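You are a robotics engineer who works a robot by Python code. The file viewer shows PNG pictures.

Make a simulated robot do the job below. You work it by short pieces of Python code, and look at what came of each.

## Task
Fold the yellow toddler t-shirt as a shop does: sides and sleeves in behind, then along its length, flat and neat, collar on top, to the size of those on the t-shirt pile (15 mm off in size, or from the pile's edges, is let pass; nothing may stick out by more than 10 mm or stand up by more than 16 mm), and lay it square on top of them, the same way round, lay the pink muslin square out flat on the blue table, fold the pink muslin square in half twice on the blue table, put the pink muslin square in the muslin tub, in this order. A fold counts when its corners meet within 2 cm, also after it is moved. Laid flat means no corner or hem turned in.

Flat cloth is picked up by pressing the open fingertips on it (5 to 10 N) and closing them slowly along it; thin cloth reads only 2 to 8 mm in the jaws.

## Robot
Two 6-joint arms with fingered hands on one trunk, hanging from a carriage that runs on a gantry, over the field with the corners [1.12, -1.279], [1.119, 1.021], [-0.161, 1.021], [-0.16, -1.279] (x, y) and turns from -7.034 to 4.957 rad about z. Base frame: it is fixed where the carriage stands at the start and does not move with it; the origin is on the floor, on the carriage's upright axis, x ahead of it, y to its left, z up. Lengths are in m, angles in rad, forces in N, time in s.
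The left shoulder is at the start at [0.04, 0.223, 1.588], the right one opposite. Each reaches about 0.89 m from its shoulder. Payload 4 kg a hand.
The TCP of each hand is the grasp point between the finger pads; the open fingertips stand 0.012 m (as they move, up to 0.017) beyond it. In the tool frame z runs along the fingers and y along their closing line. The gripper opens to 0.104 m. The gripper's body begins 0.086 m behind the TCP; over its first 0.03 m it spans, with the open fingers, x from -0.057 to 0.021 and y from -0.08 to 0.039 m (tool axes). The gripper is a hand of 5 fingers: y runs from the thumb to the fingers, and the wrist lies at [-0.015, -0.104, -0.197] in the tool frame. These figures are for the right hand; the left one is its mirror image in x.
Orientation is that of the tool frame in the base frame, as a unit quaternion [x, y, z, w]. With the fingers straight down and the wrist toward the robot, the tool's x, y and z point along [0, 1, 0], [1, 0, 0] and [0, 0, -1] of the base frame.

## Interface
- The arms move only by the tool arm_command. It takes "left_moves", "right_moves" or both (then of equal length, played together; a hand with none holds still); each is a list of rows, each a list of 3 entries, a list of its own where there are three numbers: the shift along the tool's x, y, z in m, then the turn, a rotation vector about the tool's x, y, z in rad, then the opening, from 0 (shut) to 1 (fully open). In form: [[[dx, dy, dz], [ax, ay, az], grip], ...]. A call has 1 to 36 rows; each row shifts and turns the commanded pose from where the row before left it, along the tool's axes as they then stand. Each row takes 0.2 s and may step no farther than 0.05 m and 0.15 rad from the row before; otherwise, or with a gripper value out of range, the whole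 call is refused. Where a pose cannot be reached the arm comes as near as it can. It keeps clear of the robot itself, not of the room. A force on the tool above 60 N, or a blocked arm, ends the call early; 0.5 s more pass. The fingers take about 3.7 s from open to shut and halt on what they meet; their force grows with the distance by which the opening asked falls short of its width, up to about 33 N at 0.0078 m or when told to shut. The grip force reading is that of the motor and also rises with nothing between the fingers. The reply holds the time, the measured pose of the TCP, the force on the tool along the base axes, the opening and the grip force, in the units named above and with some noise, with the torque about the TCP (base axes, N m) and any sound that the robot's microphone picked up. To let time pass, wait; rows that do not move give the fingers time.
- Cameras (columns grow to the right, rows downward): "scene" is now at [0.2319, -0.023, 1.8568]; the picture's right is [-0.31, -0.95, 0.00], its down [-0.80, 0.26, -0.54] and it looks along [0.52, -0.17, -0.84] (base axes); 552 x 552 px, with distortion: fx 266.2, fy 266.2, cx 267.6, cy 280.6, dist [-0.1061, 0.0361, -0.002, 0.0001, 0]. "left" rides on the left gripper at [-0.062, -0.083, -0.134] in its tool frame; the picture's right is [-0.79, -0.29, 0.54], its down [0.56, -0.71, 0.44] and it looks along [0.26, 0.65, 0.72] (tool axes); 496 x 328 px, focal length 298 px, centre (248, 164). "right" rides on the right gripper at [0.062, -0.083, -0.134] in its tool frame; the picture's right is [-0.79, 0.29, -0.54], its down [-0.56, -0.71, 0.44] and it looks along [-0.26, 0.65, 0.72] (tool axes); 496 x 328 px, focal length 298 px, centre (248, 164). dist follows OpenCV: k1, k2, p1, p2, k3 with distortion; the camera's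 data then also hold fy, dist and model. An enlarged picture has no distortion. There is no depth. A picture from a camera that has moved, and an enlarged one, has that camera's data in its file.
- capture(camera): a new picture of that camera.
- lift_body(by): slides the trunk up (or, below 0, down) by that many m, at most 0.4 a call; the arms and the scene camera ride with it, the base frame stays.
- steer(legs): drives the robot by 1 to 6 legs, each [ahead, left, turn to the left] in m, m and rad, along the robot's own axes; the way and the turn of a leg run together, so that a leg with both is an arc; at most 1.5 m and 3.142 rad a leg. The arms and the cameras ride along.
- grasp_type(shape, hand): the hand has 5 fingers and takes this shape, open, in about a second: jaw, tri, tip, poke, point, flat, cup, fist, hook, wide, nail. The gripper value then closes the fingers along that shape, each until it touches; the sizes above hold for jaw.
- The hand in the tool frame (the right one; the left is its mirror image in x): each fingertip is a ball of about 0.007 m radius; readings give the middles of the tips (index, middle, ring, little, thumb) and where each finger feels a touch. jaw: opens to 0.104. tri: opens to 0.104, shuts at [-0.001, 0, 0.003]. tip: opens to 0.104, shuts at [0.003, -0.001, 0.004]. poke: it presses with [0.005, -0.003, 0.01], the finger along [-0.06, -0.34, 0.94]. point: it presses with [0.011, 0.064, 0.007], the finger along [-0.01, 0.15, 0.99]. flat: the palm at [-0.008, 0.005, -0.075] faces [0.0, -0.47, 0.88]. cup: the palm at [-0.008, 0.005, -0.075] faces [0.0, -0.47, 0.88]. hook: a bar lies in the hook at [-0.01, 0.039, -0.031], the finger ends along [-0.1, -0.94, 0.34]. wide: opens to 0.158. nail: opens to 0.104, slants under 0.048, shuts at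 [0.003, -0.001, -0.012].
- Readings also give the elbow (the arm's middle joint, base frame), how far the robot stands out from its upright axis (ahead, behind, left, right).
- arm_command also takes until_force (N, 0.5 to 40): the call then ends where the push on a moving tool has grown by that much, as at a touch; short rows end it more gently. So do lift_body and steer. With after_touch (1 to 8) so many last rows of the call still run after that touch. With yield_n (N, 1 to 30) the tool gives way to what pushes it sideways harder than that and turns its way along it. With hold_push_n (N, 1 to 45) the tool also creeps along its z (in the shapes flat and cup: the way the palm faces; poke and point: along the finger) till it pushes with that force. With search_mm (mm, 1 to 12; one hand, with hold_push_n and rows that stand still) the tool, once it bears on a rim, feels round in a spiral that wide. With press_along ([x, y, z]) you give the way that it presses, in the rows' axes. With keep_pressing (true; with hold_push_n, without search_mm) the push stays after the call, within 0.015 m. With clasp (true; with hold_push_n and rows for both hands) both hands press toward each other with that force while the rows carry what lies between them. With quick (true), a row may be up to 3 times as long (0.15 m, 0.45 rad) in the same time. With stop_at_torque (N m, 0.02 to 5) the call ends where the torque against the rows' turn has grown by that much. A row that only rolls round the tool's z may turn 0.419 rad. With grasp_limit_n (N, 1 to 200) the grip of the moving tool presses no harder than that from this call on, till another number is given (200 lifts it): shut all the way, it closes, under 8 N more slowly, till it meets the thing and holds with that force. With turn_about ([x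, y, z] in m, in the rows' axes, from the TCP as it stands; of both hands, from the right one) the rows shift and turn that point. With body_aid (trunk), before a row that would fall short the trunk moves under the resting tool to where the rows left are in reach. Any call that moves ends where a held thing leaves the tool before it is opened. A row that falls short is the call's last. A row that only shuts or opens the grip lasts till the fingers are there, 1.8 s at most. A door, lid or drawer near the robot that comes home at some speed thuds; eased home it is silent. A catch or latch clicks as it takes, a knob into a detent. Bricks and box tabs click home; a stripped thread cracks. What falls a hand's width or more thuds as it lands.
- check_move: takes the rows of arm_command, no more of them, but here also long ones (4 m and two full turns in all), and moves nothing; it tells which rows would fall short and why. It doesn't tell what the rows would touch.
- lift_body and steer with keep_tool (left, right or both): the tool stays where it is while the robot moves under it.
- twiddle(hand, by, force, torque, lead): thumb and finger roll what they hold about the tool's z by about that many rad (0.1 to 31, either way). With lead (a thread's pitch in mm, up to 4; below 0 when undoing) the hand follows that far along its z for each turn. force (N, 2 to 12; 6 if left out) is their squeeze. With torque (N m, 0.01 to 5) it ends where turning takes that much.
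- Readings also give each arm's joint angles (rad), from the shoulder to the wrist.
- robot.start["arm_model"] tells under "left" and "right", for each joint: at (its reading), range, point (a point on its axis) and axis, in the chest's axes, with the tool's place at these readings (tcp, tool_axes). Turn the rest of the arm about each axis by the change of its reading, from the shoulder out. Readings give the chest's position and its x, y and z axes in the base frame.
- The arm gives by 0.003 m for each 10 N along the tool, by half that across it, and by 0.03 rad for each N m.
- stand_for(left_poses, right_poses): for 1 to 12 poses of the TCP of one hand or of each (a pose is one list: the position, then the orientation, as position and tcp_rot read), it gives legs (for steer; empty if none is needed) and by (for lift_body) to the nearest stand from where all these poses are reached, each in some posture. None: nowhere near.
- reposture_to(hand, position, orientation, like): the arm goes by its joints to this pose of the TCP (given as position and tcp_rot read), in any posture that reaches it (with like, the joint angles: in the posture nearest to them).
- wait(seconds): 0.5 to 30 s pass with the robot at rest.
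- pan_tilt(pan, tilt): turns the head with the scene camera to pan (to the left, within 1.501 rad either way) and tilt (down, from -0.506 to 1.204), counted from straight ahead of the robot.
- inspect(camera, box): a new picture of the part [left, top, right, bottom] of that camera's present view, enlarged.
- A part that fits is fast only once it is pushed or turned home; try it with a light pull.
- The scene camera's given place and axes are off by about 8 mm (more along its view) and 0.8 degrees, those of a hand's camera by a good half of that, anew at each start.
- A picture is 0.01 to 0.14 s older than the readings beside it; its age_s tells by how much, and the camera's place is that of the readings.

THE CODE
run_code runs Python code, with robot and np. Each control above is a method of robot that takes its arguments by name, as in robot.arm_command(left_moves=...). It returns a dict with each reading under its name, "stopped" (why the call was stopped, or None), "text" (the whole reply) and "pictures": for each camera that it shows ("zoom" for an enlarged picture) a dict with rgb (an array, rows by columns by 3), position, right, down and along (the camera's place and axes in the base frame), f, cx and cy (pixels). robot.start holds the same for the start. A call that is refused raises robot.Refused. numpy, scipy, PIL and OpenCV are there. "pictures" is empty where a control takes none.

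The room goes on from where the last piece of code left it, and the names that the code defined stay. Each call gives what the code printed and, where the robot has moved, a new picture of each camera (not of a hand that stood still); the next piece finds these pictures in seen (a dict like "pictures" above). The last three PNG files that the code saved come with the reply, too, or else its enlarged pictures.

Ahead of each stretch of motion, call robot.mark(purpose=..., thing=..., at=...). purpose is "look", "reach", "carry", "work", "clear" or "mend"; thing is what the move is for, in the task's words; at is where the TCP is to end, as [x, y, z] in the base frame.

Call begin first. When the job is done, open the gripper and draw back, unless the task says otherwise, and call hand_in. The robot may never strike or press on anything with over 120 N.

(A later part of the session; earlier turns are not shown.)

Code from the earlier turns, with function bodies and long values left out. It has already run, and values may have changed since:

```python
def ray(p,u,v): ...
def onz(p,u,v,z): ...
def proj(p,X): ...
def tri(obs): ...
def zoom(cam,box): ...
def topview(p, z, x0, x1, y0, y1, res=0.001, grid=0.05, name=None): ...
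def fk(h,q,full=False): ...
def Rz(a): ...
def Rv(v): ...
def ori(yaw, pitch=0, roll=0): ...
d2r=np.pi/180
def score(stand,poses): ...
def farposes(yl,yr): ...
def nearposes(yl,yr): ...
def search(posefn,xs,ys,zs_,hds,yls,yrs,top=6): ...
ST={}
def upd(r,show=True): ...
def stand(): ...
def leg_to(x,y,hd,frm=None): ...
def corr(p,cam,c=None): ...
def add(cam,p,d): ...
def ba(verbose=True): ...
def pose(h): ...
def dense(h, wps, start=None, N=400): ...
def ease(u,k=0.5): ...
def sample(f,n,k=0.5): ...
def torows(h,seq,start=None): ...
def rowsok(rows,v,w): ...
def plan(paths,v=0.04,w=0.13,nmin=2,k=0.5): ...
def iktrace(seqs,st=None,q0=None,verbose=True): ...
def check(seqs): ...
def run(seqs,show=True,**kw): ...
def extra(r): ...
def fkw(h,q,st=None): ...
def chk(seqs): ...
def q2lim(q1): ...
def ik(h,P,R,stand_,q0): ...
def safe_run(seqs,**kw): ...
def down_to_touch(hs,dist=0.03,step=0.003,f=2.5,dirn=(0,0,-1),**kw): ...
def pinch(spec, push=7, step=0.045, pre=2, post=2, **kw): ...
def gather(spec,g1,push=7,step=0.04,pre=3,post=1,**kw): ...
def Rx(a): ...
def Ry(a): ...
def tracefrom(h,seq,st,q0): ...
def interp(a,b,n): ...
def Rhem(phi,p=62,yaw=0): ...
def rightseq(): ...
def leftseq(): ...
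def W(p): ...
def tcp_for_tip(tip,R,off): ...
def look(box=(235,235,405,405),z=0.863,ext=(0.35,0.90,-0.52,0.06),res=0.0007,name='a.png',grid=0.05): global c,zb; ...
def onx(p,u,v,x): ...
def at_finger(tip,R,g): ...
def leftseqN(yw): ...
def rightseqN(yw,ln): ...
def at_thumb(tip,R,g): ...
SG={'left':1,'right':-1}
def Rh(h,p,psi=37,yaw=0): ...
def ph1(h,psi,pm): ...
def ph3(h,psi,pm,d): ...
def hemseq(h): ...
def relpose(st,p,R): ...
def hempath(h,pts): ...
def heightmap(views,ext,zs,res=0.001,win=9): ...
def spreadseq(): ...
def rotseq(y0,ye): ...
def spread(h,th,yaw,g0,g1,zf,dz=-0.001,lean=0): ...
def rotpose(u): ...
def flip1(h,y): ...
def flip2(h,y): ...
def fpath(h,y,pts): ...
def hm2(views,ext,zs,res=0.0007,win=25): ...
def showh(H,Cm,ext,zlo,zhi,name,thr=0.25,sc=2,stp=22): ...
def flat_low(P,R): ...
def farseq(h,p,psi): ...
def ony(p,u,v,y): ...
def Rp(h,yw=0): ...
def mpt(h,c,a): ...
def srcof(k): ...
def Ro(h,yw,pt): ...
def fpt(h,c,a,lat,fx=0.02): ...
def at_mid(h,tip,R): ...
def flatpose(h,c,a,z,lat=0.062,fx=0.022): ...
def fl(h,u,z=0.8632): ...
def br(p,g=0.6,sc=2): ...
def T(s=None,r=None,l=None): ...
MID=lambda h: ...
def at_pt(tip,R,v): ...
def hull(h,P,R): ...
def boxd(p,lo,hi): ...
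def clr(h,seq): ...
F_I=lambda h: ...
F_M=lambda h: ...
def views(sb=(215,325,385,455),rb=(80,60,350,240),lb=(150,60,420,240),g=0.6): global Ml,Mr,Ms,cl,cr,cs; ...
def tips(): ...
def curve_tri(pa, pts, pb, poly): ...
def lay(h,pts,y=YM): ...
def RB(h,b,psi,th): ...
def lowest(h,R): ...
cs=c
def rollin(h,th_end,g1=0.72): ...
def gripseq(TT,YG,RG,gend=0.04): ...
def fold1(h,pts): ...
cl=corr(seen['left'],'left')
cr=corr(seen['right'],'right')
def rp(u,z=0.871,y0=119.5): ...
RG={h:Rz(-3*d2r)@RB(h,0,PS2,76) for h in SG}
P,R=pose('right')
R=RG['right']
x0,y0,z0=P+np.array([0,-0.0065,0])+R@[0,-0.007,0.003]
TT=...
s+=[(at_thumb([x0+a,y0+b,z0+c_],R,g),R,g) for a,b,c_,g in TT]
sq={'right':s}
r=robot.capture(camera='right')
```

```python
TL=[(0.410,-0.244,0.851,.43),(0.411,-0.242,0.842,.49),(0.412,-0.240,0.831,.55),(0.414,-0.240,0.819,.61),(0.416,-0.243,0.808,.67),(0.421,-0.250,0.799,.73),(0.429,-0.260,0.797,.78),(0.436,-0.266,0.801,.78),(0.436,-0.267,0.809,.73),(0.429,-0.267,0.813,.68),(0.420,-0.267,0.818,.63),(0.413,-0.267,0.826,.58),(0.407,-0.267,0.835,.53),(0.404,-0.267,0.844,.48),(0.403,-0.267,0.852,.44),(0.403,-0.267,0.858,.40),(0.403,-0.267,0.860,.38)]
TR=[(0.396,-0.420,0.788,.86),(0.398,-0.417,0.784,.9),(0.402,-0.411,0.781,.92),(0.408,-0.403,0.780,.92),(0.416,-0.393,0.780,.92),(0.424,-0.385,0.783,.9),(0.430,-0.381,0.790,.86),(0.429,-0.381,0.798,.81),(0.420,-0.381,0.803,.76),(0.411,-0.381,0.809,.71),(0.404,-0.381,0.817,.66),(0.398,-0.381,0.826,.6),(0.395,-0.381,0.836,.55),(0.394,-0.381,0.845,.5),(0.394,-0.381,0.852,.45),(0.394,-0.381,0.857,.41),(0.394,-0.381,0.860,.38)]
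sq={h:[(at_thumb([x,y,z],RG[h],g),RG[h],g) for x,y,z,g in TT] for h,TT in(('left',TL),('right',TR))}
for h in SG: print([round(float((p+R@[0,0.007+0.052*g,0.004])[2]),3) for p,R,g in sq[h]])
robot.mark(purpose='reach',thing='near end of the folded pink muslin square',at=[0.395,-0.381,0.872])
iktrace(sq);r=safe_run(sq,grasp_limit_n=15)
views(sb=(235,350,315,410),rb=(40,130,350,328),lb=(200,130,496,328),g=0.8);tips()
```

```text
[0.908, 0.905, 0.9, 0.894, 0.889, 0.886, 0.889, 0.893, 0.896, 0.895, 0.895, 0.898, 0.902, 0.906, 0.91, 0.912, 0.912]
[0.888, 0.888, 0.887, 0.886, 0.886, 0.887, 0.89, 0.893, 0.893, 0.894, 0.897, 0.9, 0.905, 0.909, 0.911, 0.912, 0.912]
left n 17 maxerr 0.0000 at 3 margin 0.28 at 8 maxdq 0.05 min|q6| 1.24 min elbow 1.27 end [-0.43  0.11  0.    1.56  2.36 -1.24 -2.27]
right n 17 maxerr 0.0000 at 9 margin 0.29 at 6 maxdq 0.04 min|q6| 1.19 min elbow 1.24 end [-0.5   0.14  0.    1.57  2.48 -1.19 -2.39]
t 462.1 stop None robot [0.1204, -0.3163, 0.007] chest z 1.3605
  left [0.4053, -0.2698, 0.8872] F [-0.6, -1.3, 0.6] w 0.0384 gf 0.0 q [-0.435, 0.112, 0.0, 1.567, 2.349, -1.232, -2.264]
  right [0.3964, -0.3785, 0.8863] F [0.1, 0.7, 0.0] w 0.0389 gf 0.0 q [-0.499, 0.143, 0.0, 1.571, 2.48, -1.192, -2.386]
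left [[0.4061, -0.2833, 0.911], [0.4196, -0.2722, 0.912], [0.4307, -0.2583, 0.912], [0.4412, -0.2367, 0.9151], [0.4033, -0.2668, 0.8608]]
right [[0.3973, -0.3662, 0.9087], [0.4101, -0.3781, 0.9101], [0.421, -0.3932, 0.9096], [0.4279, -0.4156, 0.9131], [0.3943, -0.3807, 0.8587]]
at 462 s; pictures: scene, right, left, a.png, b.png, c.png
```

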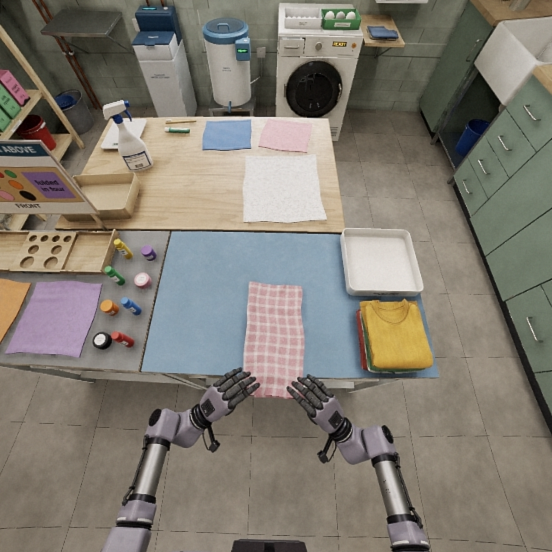

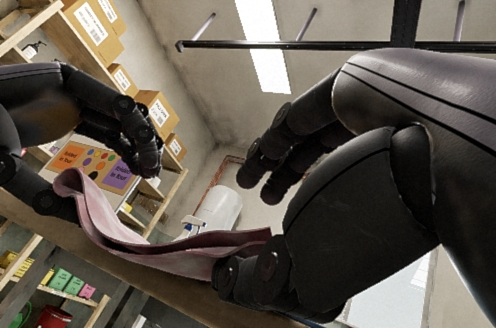

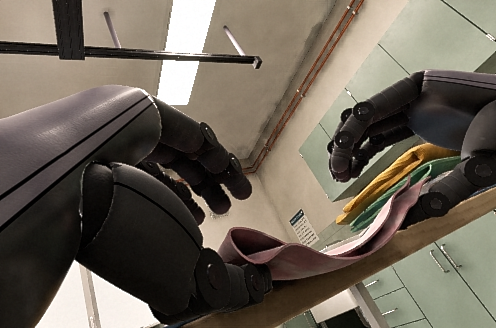

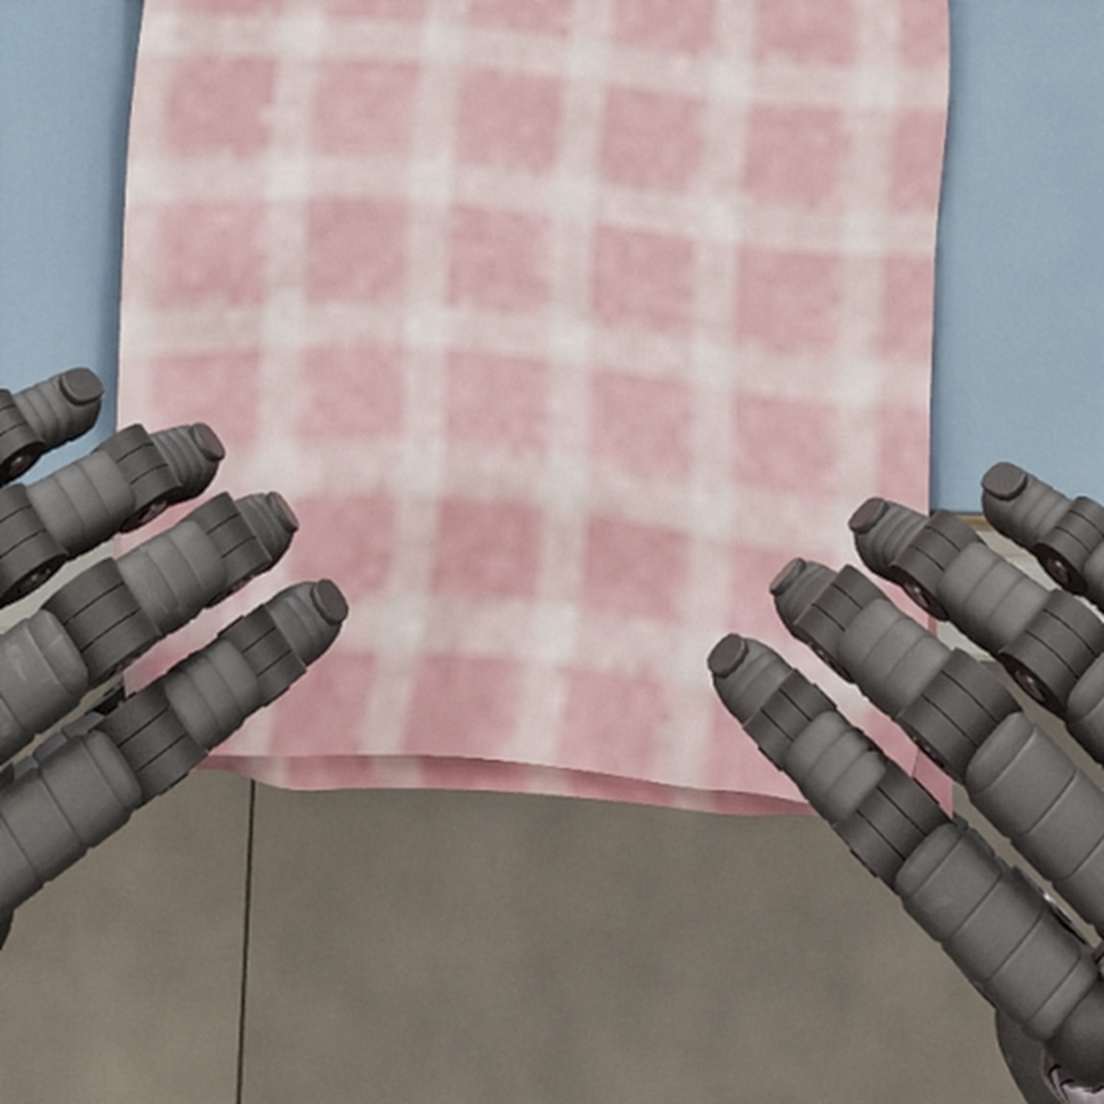

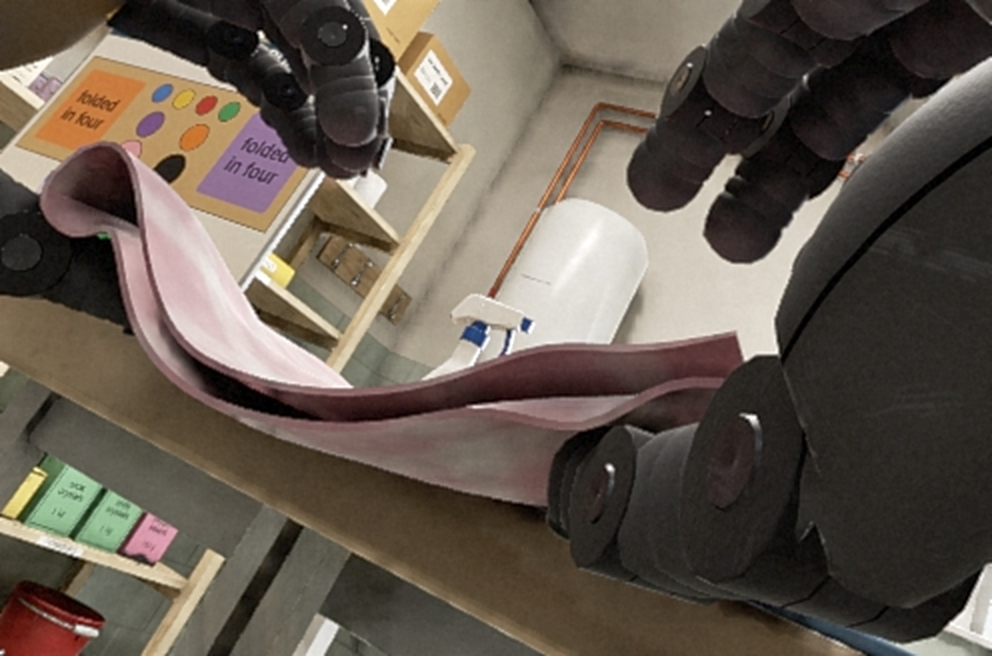

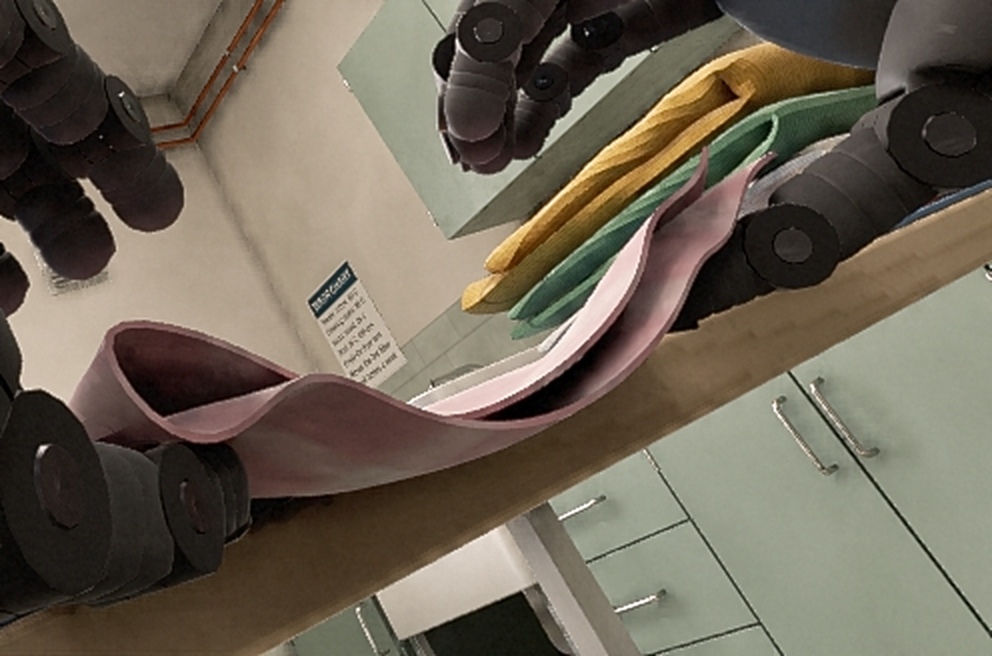

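```python
print('top',T(None,(737,333),(706,148)),'bottom',T((953,815),None,(775,154)),'loop',T(None,(42,200),(108,345)))
sq={}
for h,(x,y) in (('left',(0.402,-0.267)),('right',(0.394,-0.381))):
    R=RG[h];s=[(at_thumb([x,y,z],R,g),R,g) for z,g in [(0.861,.33),(0.862,.28),(0.863,.23),(0.863,.18),(0.864,.13),(0.864,.08)]]
    pe=at_thumb([x,y,0.864],R,0.05);sq[h]=s+[(pe,R,0.04),(pe,R,0),(pe,R,0)]
r=safe_run(sq,grasp_limit_n=12);extra(r)
views(sb=(235,350,315,410),rb=(40,130,350,328),lb=(200,130,496,328),g=0.8);tips()
look(box=(205,255,335,405),z=0.864,ext=(0.36,0.78,-0.48,-0.16),res=0.0004,grid=0.02)
```

```text
top (array([ 0.3796, -0.395 ,  0.8821]), array([0.0007, 0.0007])) bottom (array([ 0.3762, -0.407 ,  0.8743]), array([0.0008, 0.0008])) loop (array([ 0.3807, -0.2466,  0.8717]), array([0.0064, 0.0064]))
t 465.1 stop None robot [0.1204, -0.3163, 0.007] chest z 1.3605
  left [0.4018, -0.2662, 0.8741] F [-0.7, -1.3, 0.7] w 0.0021 gf 11.7 q [-0.412, 0.115, 0.0, 1.491, 2.37, -1.276, -2.299]
  right [0.3936, -0.3808, 0.8743] F [0.2, 0.6, 0.2] w 0.0037 gf 12.1 q [-0.48, 0.143, 0.0, 1.51, 2.491, -1.229, -2.412]
   | left_mean force: [-0.62, -1.19, 0.59]
   | left_fingertips: [[-0.0064, 0.0074, 0.0041], [0.0105, 0.0085, 0.004], [0.0263, 0.003, 0.0019], [0.0439, 0.0044, -0.0122], [0.0002, -0.0067, 0.0015]]
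   | right_mean force: [0.16, 0.57, 0.19]
   | right_fingertips: [[0.0061, 0.0076, 0.0038], [-0.0101, 0.0078, 0.0042], [-0.026, 0.0032, 0.0001], [-0.0439, 0.0044, -0.0119], [-0.0004, -0.0084, 0.0016]]
   | left joints allow a turn about the tool's z of: [1.571, -1.396]
   | right joints allow a turn about the tool's z of: [1.571, -1.571]
left [[0.4002, -0.2746, 0.8803], [0.4138, -0.2646, 0.8814], [0.4244, -0.2524, 0.8765], [0.4304, -0.2312, 0.8812], [0.4019, -0.266, 0.8672]]
right [[0.3929, -0.3726, 0.8807], [0.4051, -0.3833, 0.8809], [0.4132, -0.3979, 0.8774], [0.4185, -0.4184, 0.8815], [0.3936, -0.3814, 0.8658]]
at 465 s; pictures: scene, right, left, b.png, c.png, a.png
```

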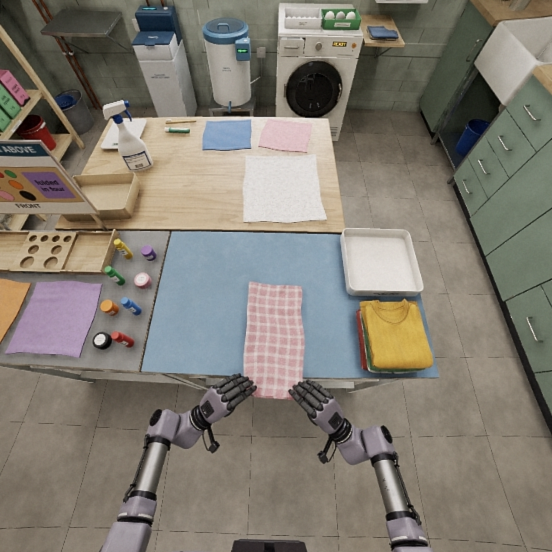

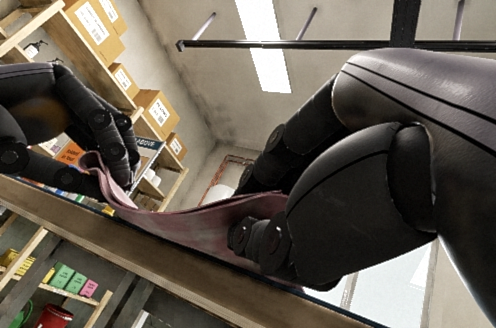

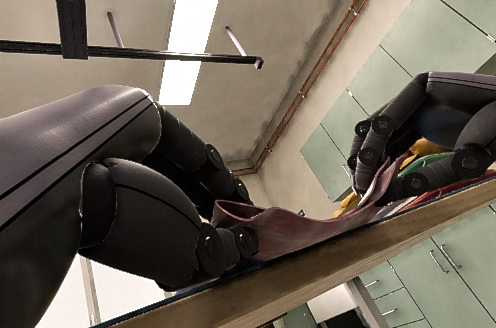

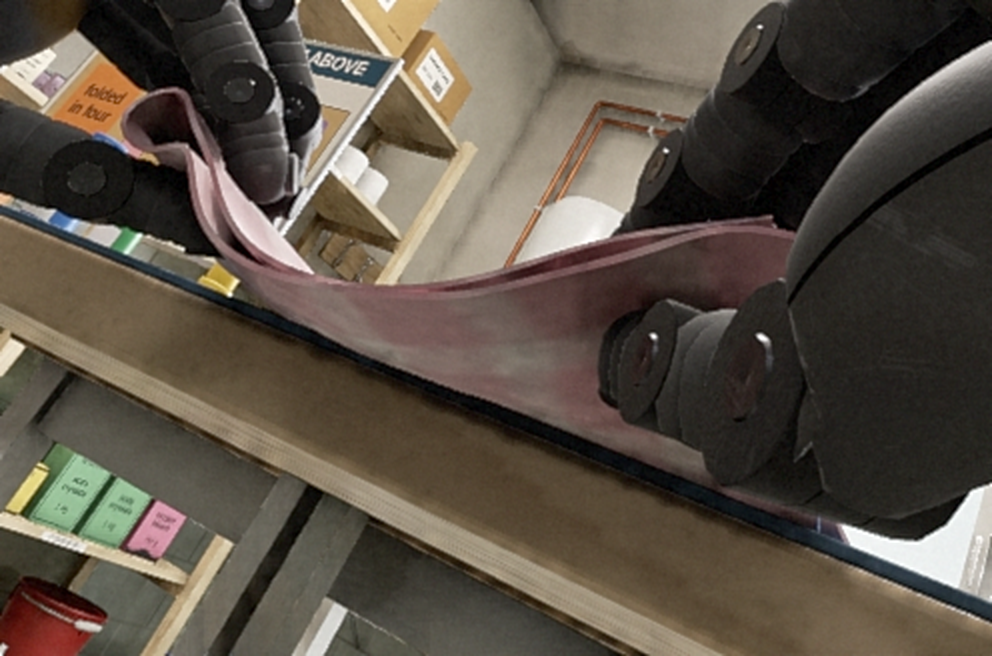

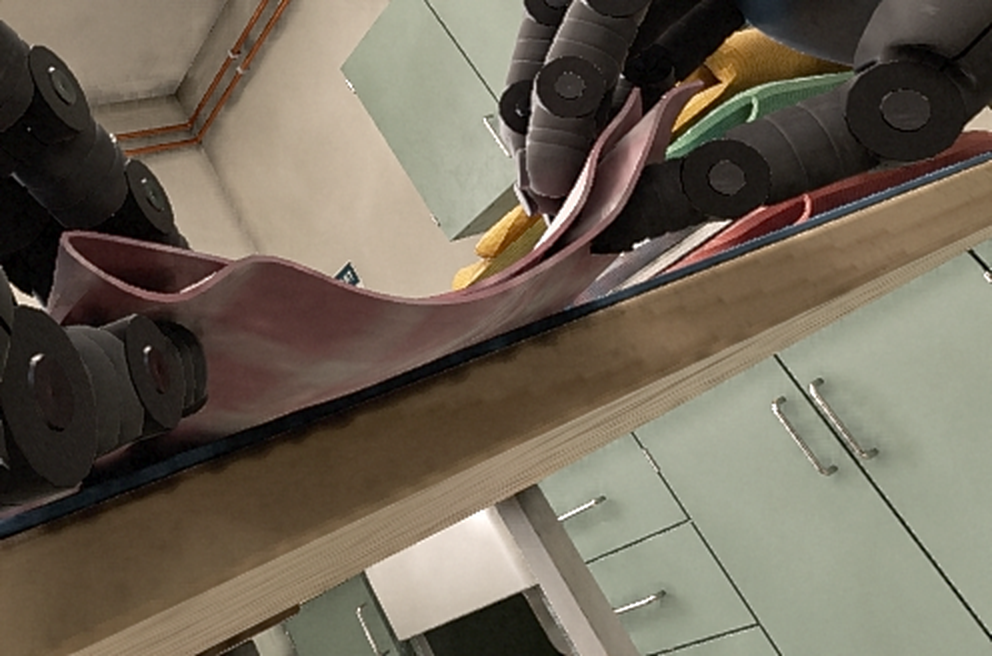

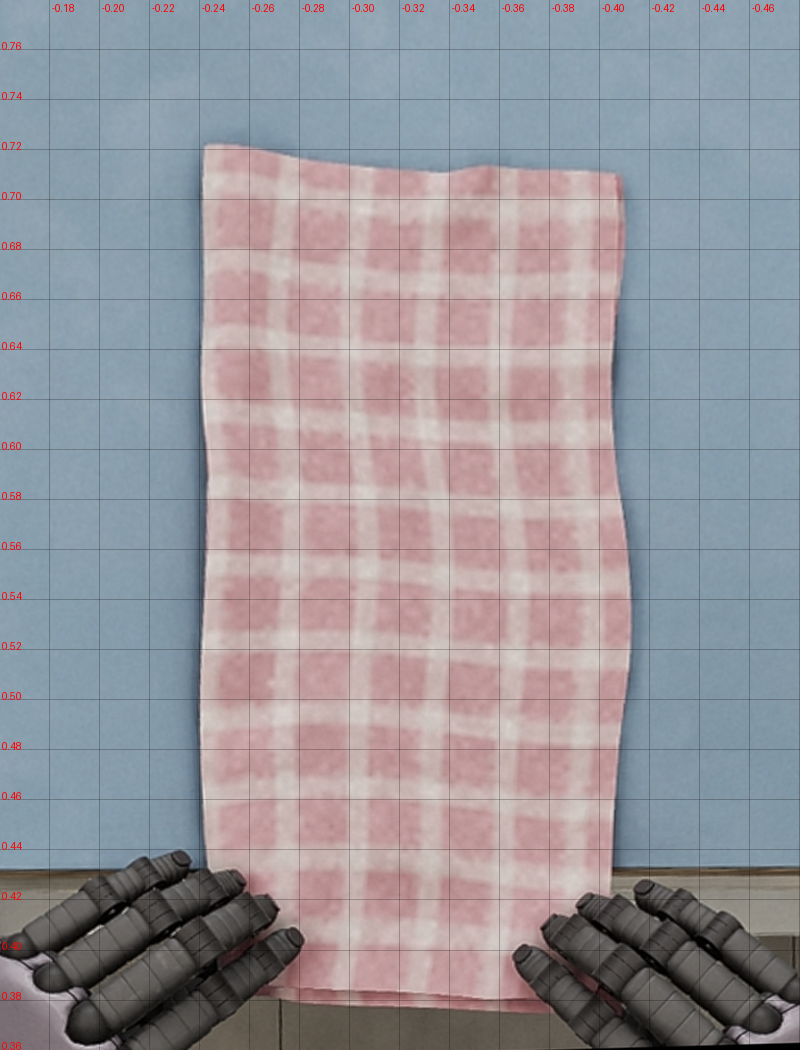

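```python
def fold2(h,pts):
    out=[]
    for u,x,z,b,ps,th in pts:
        y=np.interp(u,[0,1],{'left':[-0.2662,-0.267],'right':[-0.3808,-0.386]}[h]);dx=np.interp(u,[0,1],[0.004,0.003])*SG[h]
        out.append((np.array([x+dx,y,z]),Rz(-3*d2r*(1-u))@RB(h,b,ps,th),0))
    return out
st=stand();print(st)
for b in (150,160,168):
  for ps in (50,55):
    for th in (90,100,110):
        z=0.868-lowest('right',RB('right',b,ps,th))
        print(b,ps,th,round(z,3),[round(float(tracefrom(h,fold2(h,[(1,0.692,z,b,ps,th)]),st,[0.7,-0.1,0,1.0,0.5,-1.6,0.8])[1][0]),2) for h in SG])
F2=[(0.05,0.407,0.905,14,53,78),(0.2,0.452,0.957,40,60,84),(0.45,0.522,0.985,74,65,88),(0.7,0.592,0.98,106,64,91),(0.88,0.648,0.952,134,58,94),(0.95,0.672,0.93,148,55,96)]
for h in SG: print(tracefrom(h,fold2(h,F2),st,ST[h+'_joint angles'])[1].round(2))
```

```text
(0.1204, -0.3163, 0.007, 1.3605)
150 50 90 0.909 [0.25, 0.31]
150 50 100 0.902 [0.17, 0.21]
150 50 110 0.895 [0.07, 0.11]
150 55 90 0.912 [0.27, 0.3]
150 55 100 0.904 [0.17, 0.2]
150 55 110 0.897 [0.07, 0.11]
160 50 90 0.912 [-0.14, -0.08]
160 50 100 0.905 [0.24, 0.27]
160 50 110 0.897 [0.14, 0.17]
160 55 90 0.913 [-0.06, -0.01]
160 55 100 0.906 [0.23, 0.26]
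160 55 110 0.899 [0.13, 0.16]
168 50 90 0.914 [-0.27, -0.22]
168 50 100 0.908 [-0.1, -0.04]
168 50 110 0.901 [0.2, 0.23]
168 55 90 0.914 [-0.19, -0.14]
168 55 100 0.908 [-0.02, 0.25]
168 55 110 0.901 [0.19, 0.22]
[0.32 0.3  0.15 0.06 0.08 0.15]
[0.35 0.36 0.2  0.13 0.13 0.19]
at 465 s; pictures: none, as the robot has not moved
```

```python
robot.mark(purpose='work',thing='pink muslin square, second fold',at=[0.689,-0.386,0.90])
F2=[(0.05,0.407,0.905,14,52,78),(0.2,0.452,0.957,40,57,83),(0.45,0.522,0.985,74,62,86),(0.7,0.592,0.98,106,61,89),(0.88,0.646,0.953,134,56,94),(0.97,0.671,0.927,150,52,100)]
sq=plan({h:fold2(h,F2) for h in SG},v=0.025,w=0.11,k=0.4);iktrace(sq)
r=safe_run(sq)
look(box=(215,255,325,365),z=0.864,ext=(0.50,0.78,-0.48,-0.17),res=0.0004,grid=0.02);tips()
```

```text
left n 27 maxerr 0.0000 at 24 margin 0.04 at 19 maxdq 0.23 min|q6| 0.82 min elbow 1.18 end [ 0.58 -0.17  0.    1.18  0.43 -1.71  0.91]
right n 27 maxerr 0.0000 at 25 margin 0.11 at 20 maxdq 0.27 min|q6| 0.70 min elbow 1.26 end [ 0.55 -0.11  0.    1.26  0.48 -1.74  0.92]
t 471.0 stop None robot [0.1204, -0.3164, 0.007] chest z 1.3605
  left [0.6747, -0.2663, 0.9256] F [-0.3, -1.1, 0.5] w 0.0018 gf 11.7 q [0.595, -0.168, 0.0, 1.162, 0.431, -1.702, 0.908]
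  right [0.6679, -0.3862, 0.9262] F [-0.3, 0.3, -0.2] w 0.0016 gf 11.9 q [0.553, -0.106, 0.0, 1.244, 0.489, -1.738, 0.915]
left [[0.6816, -0.2724, 0.9203], [0.6707, -0.2618, 0.9129], [0.6576, -0.2509, 0.914], [0.6518, -0.2296, 0.91], [0.67, -0.2683, 0.9302]]
right [[0.6748, -0.3805, 0.9208], [0.6637, -0.3901, 0.9141], [0.6508, -0.4024, 0.9145], [0.6457, -0.4229, 0.9106], [0.6627, -0.3845, 0.9307]]
at 471 s; pictures: scene, right, left, a.png
```

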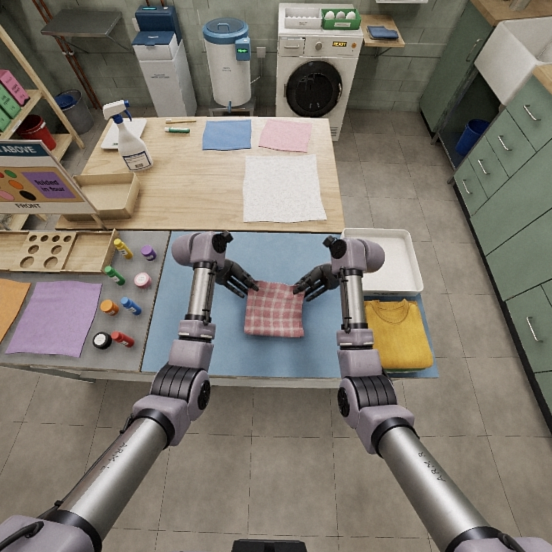

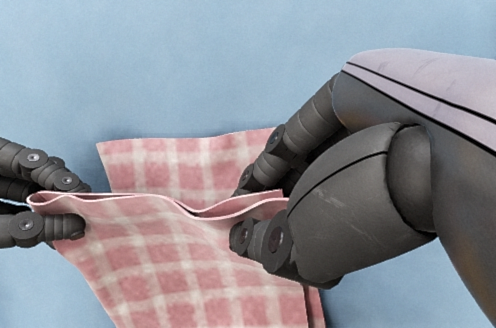

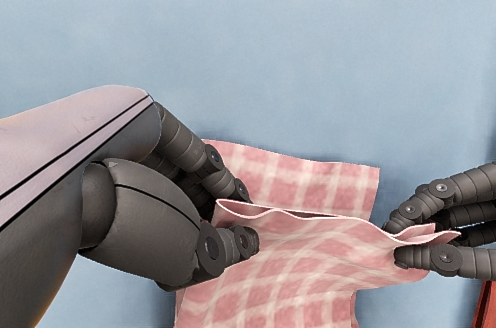

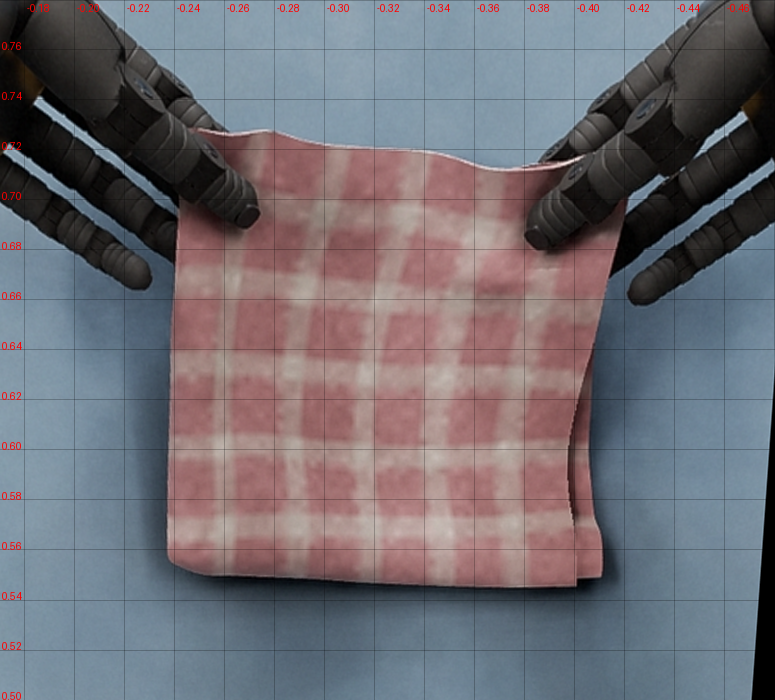

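```python
Mr=zoom('right',[10,110,330,322]);Ml=zoom('left',[170,110,490,322]);cr=corr(Mr,'right');cl=corr(Ml,'left');br(Mr,0.9).save('b.png');br(Ml,0.9).save('c.png')
sr=corr(seen['right'],'right');sl_=corr(seen['left'],'left')
print('FR',onz(sl_,380,168,0.863),'FL',onz(sr,95,143,0.866),'FR top edge',onz(sr,272,128,0.863))
print('L3 corner',tri([(sl_,436,223),(sr,282,190)]),'L4',onz(sl_,460,231,0.94),onz(sl_,460,231,0.935),'loop',tri([(sl_,216,202),(sr,27,199)]))
```

```text
FR [ 0.7116 -0.4069  0.863 ] FL [ 0.7217 -0.2381  0.866 ] FR top edge [ 0.714  -0.3892  0.863 ]
L3 corner (array([ 0.6839, -0.405 ,  0.9268]), [np.float64(0.0006296781212604212), np.float64(0.0006296781212606247)]) L4 [ 0.6825 -0.4106  0.94  ] [ 0.6808 -0.4178  0.935 ] loop (array([ 0.6921, -0.2463,  0.9355]), [np.float64(0.0002140212974201108), np.float64(0.00021402129742021265)])
at 471 s; pictures: b.png, c.png
```

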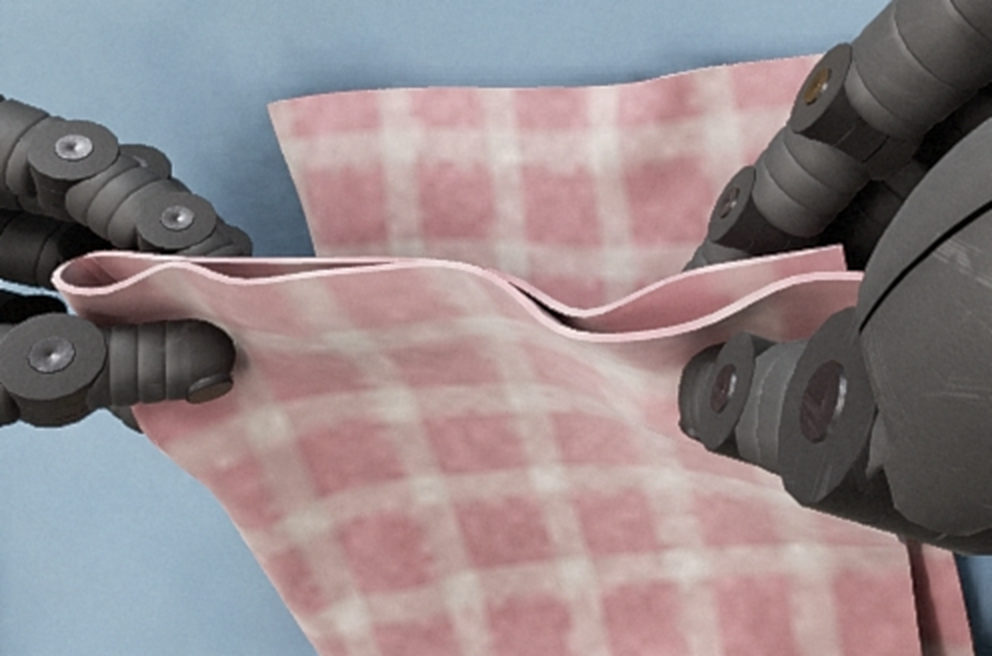

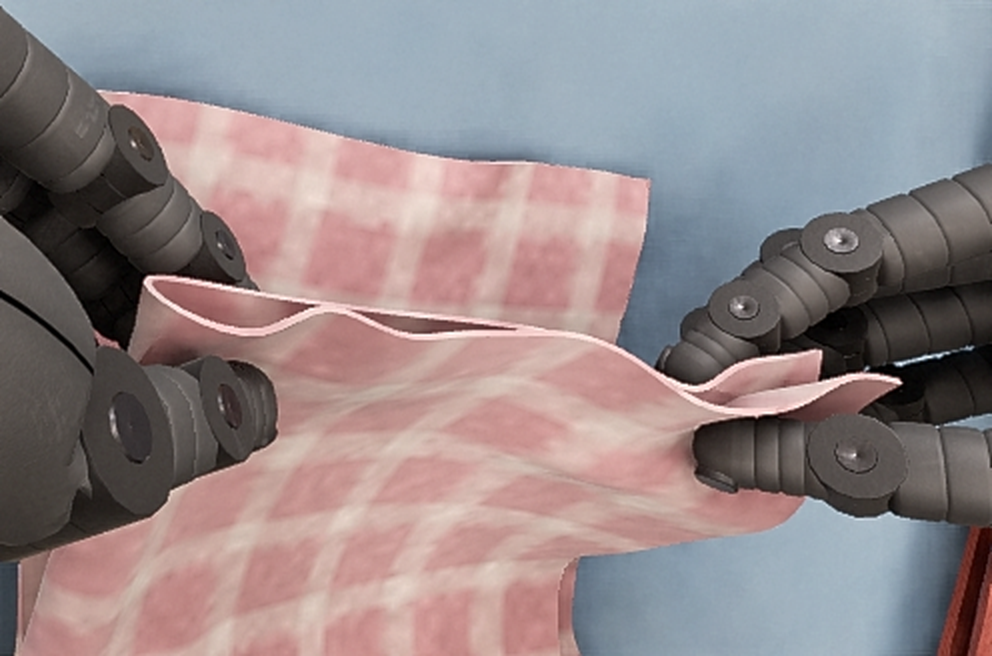

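```python
E2={'left':np.array([0.696,-0.264,0.900]),'right':np.array([0.690,-0.3835,0.900])}
sq=plan({h:[(E2[h]+[-0.008,0,0.011],RB(h,158,51,106),0),(E2[h],RB(h,163,50,110),0)] for h in SG},v=0.01,w=0.07,k=0.4);iktrace(sq)
r=safe_run(sq);tips()
look(box=(215,255,325,365),z=0.864,ext=(0.50,0.78,-0.48,-0.17),res=0.0004,grid=0.02)
sr=corr(seen['right'],'right');sl_=corr(seen['left'],'left')
```

```text
left n 4 maxerr 0.0000 at 0 margin 0.13 at 0 maxdq 0.11 min|q6| 1.62 min elbow 0.81 end [ 0.76 -0.19  0.    0.81  0.31 -1.62  0.94]
right n 4 maxerr 0.0000 at 0 margin 0.17 at 0 maxdq 0.10 min|q6| 1.67 min elbow 0.90 end [ 0.71 -0.15  0.    0.9   0.33 -1.67  0.94]
t 472.6 stop None robot [0.1204, -0.3163, 0.007] chest z 1.3605
  left [0.6958, -0.2639, 0.9004] F [-0.7, -1.1, 0.4] w 0.0018 gf 12.3 q [0.763, -0.188, 0.0, 0.812, 0.302, -1.613, 0.944]
  right [0.6901, -0.3832, 0.9] F [-0.1, 0.4, -0.3] w 0.0016 gf 11.7 q [0.719, -0.148, 0.0, 0.897, 0.326, -1.663, 0.941]
left [[0.7022, -0.269, 0.8936], [0.6904, -0.2578, 0.8889], [0.6772, -0.2477, 0.8929], [0.6706, -0.2262, 0.8925], [0.6917, -0.2666, 0.9052]]
right [[0.6964, -0.3786, 0.8931], [0.6845, -0.3887, 0.8891], [0.6715, -0.4005, 0.8928], [0.6657, -0.4211, 0.8926], [0.6855, -0.3807, 0.9048]]
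at 473 s; pictures: scene, right, left, a.png
```

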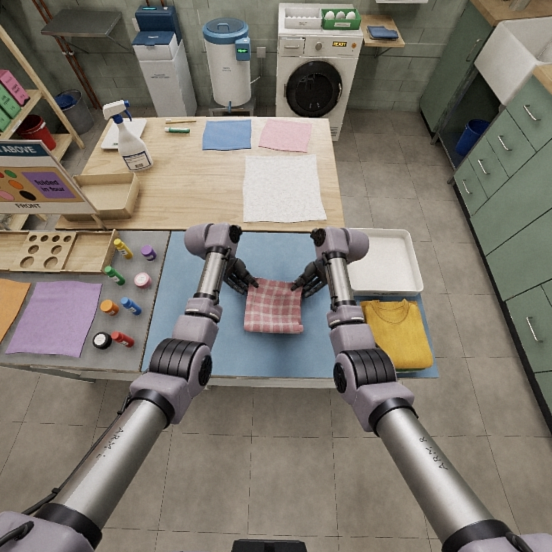

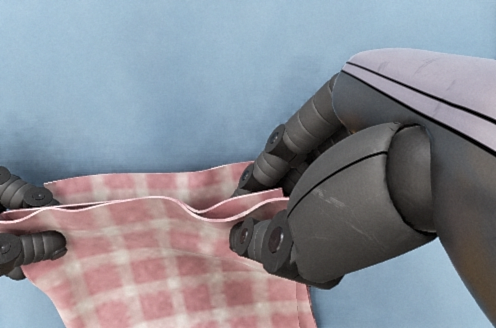

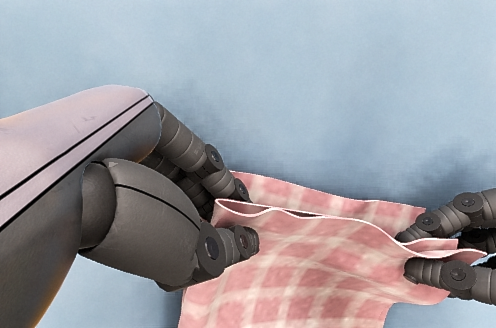

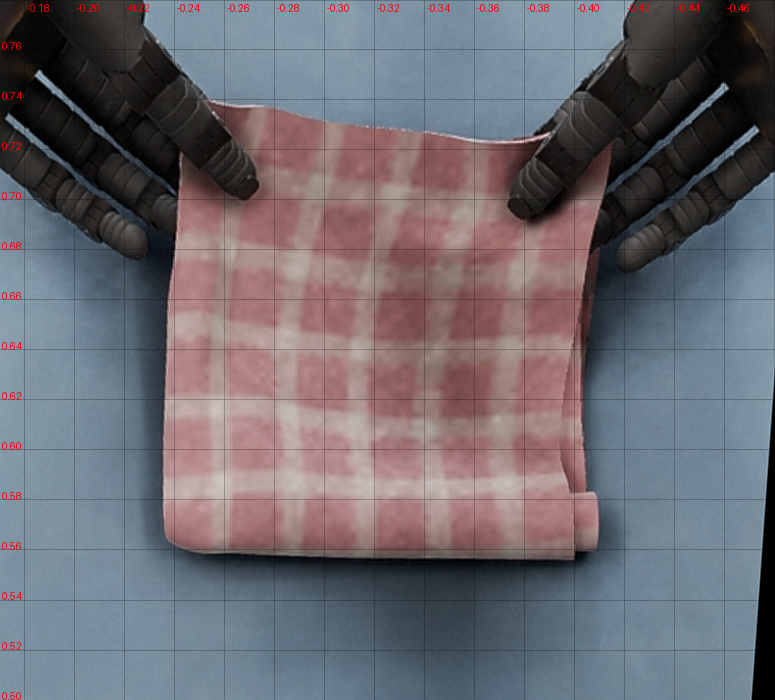

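```python
sq={h:[(E2[h]+np.array(d),RB(h,163,50,110),0) for d in([-0.003,0,0.002],[-0.007,0,0.003],[-0.009,0,0.001],[-0.009,0,-0.002])] for h in SG};iktrace(sq)
r=safe_run(sq)
look(box=(215,255,325,365),z=0.864,ext=(0.50,0.78,-0.48,-0.17),res=0.0004,grid=0.02)
Mr=zoom('right',[150,200,400,328]);br(Mr,0.9).save('b.png')
```

```text
left n 4 maxerr 0.0000 at 0 margin 0.15 at 2 maxdq 0.04 min|q6| 1.61 min elbow 0.81 end [ 0.72 -0.19  0.    0.88  0.3  -1.65  0.95]
right n 4 maxerr 0.0000 at 0 margin 0.17 at 2 maxdq 0.04 min|q6| 1.66 min elbow 0.90 end [ 0.67 -0.15  0.    0.97  0.32 -1.69  0.95]
t 473.7 stop None robot [0.1204, -0.3164, 0.007] chest z 1.3605
  left [0.6867, -0.2637, 0.8981] F [-0.6, -0.9, 0.6] w 0.0018 gf 12.0 q [0.731, -0.188, 0.0, 0.857, 0.307, -1.639, 0.941]
  right [0.6809, -0.3834, 0.8982] F [-0.2, 0.4, -0.3] w 0.0016 gf 12.4 q [0.677, -0.152, 0.0, 0.963, 0.321, -1.688, 0.946]
at 474 s; pictures: scene, right, left, a.png, b.png
```

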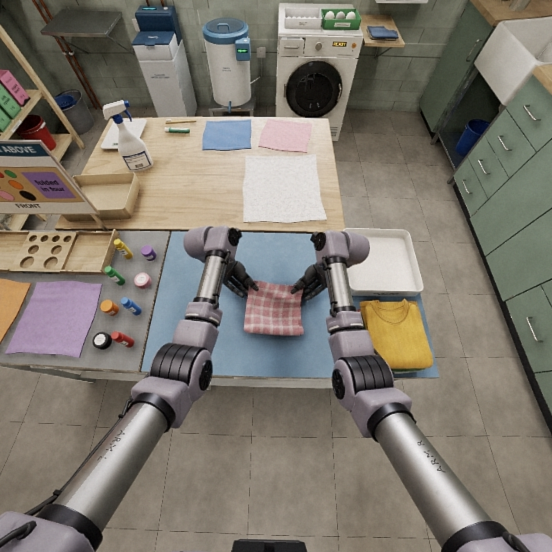

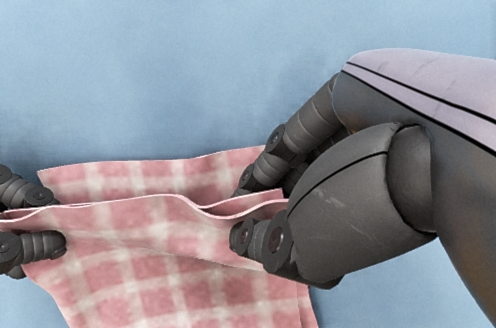

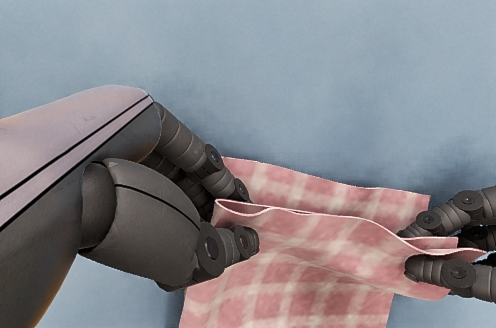

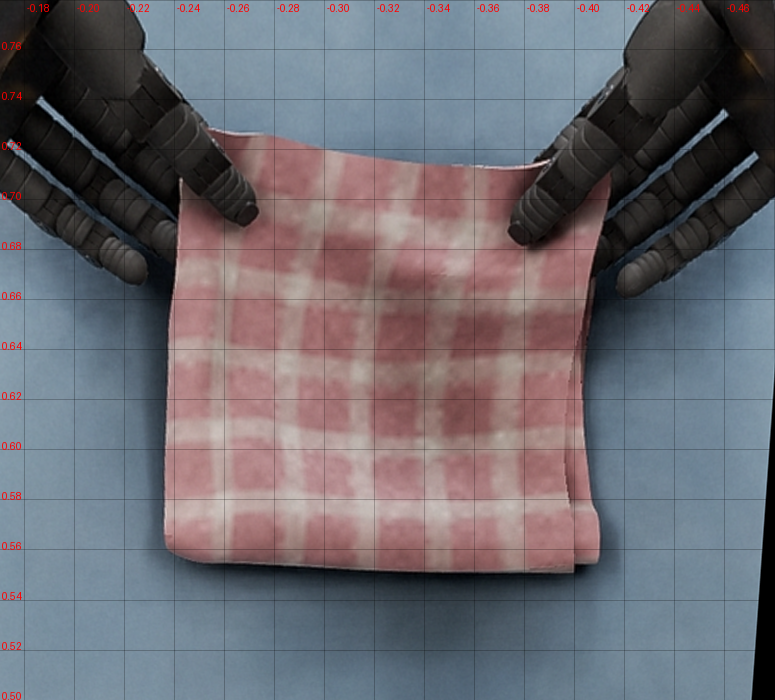

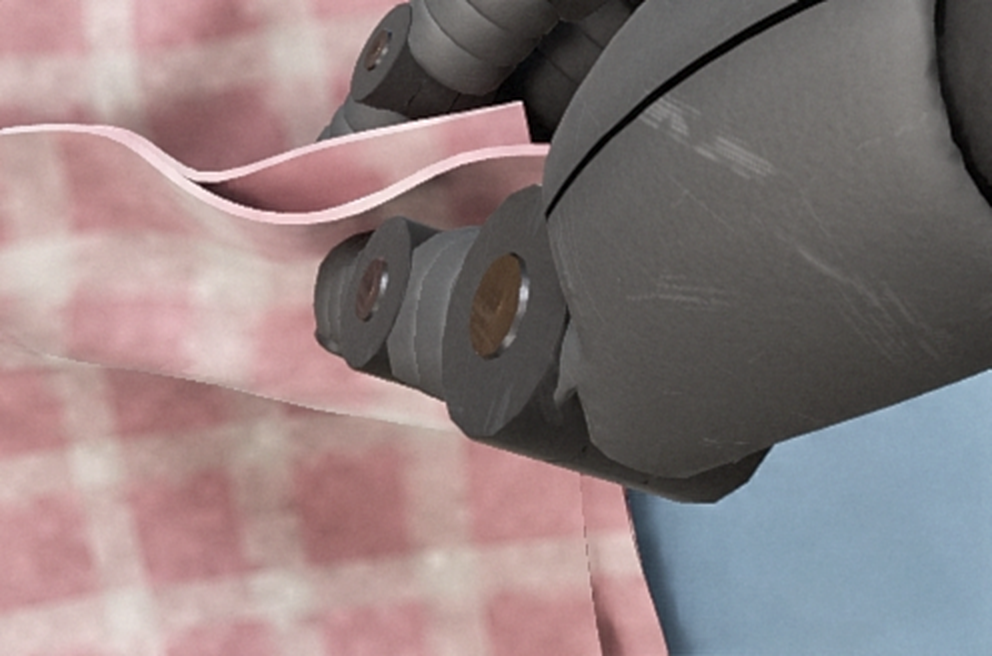

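```python
robot.mark(purpose='clear',thing='pink muslin square, folded twice',at=[0.69,-0.445,0.94])
sq={}
for h in SG:
    P,R=pose(h);s=SG[h];tip=P+R@[0,0.007,0.004]
    D=[(0,0,0,.07,0),(0,0,0,.13,0),(0,0,0,.19,0),(0.001,0.002,0,.24,0),(0.004,0.008,0,.28,0),(0.009,0.017,0,.3,-1),(0.014,0.028,0.0,.3,-2),(0.018,0.039,0.001,.3,-4),(0.021,0.050,0.005,.32,-7),(0.022,0.058,0.014,.36,-11),(0.02,0.062,0.028,.4,-16)]
    sq[h]=[(at_finger(tip+[a,s*b,c_],Ry(db*d2r)@R,g),Ry(db*d2r)@R,g) for a,b,c_,g,db in D]
iktrace(sq);r=safe_run(sq)
r=upd(robot.wait(seconds=1.0),False)
look(box=(215,255,325,365),z=0.866,ext=(0.50,0.78,-0.48,-0.17),res=0.0004,grid=0.02)
Mr=zoom('right',[60,130,300,328]);cr=corr(Mr,'right');br(Mr,0.9).save('b.png')
Ml=zoom('left',[240,130,496,328]);cl=corr(Ml,'left');br(Ml,0.9).save('c.png')
```

```text
left n 11 maxerr 0.0000 at 8 margin 0.14 at 2 maxdq 0.15 min|q6| 1.64 min elbow 0.86 end [ 0.54 -0.11  0.    1.35  0.34 -1.69  0.86]
right n 11 maxerr 0.0000 at 8 margin 0.15 at 2 maxdq 0.15 min|q6| 1.69 min elbow 0.96 end [ 0.5  -0.07  0.    1.41  0.37 -1.71  0.87]
t 476.3 stop None robot [0.1204, -0.3163, 0.007] chest z 1.3605
  left [0.6902, -0.2066, 0.9395] F [-0.1, -1.4, 0.2] w 0.0407 gf 0.1 q [0.541, -0.117, 0.0, 1.34, 0.323, -1.686, 0.857]
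  right [0.6846, -0.4403, 0.9394] F [0.2, 0.3, -0.5] w 0.0403 gf 0.1 q [0.506, -0.063, 0.0, 1.403, 0.372, -1.705, 0.867]
at 477 s; pictures: scene, right, left, a.png, b.png, c.png
```

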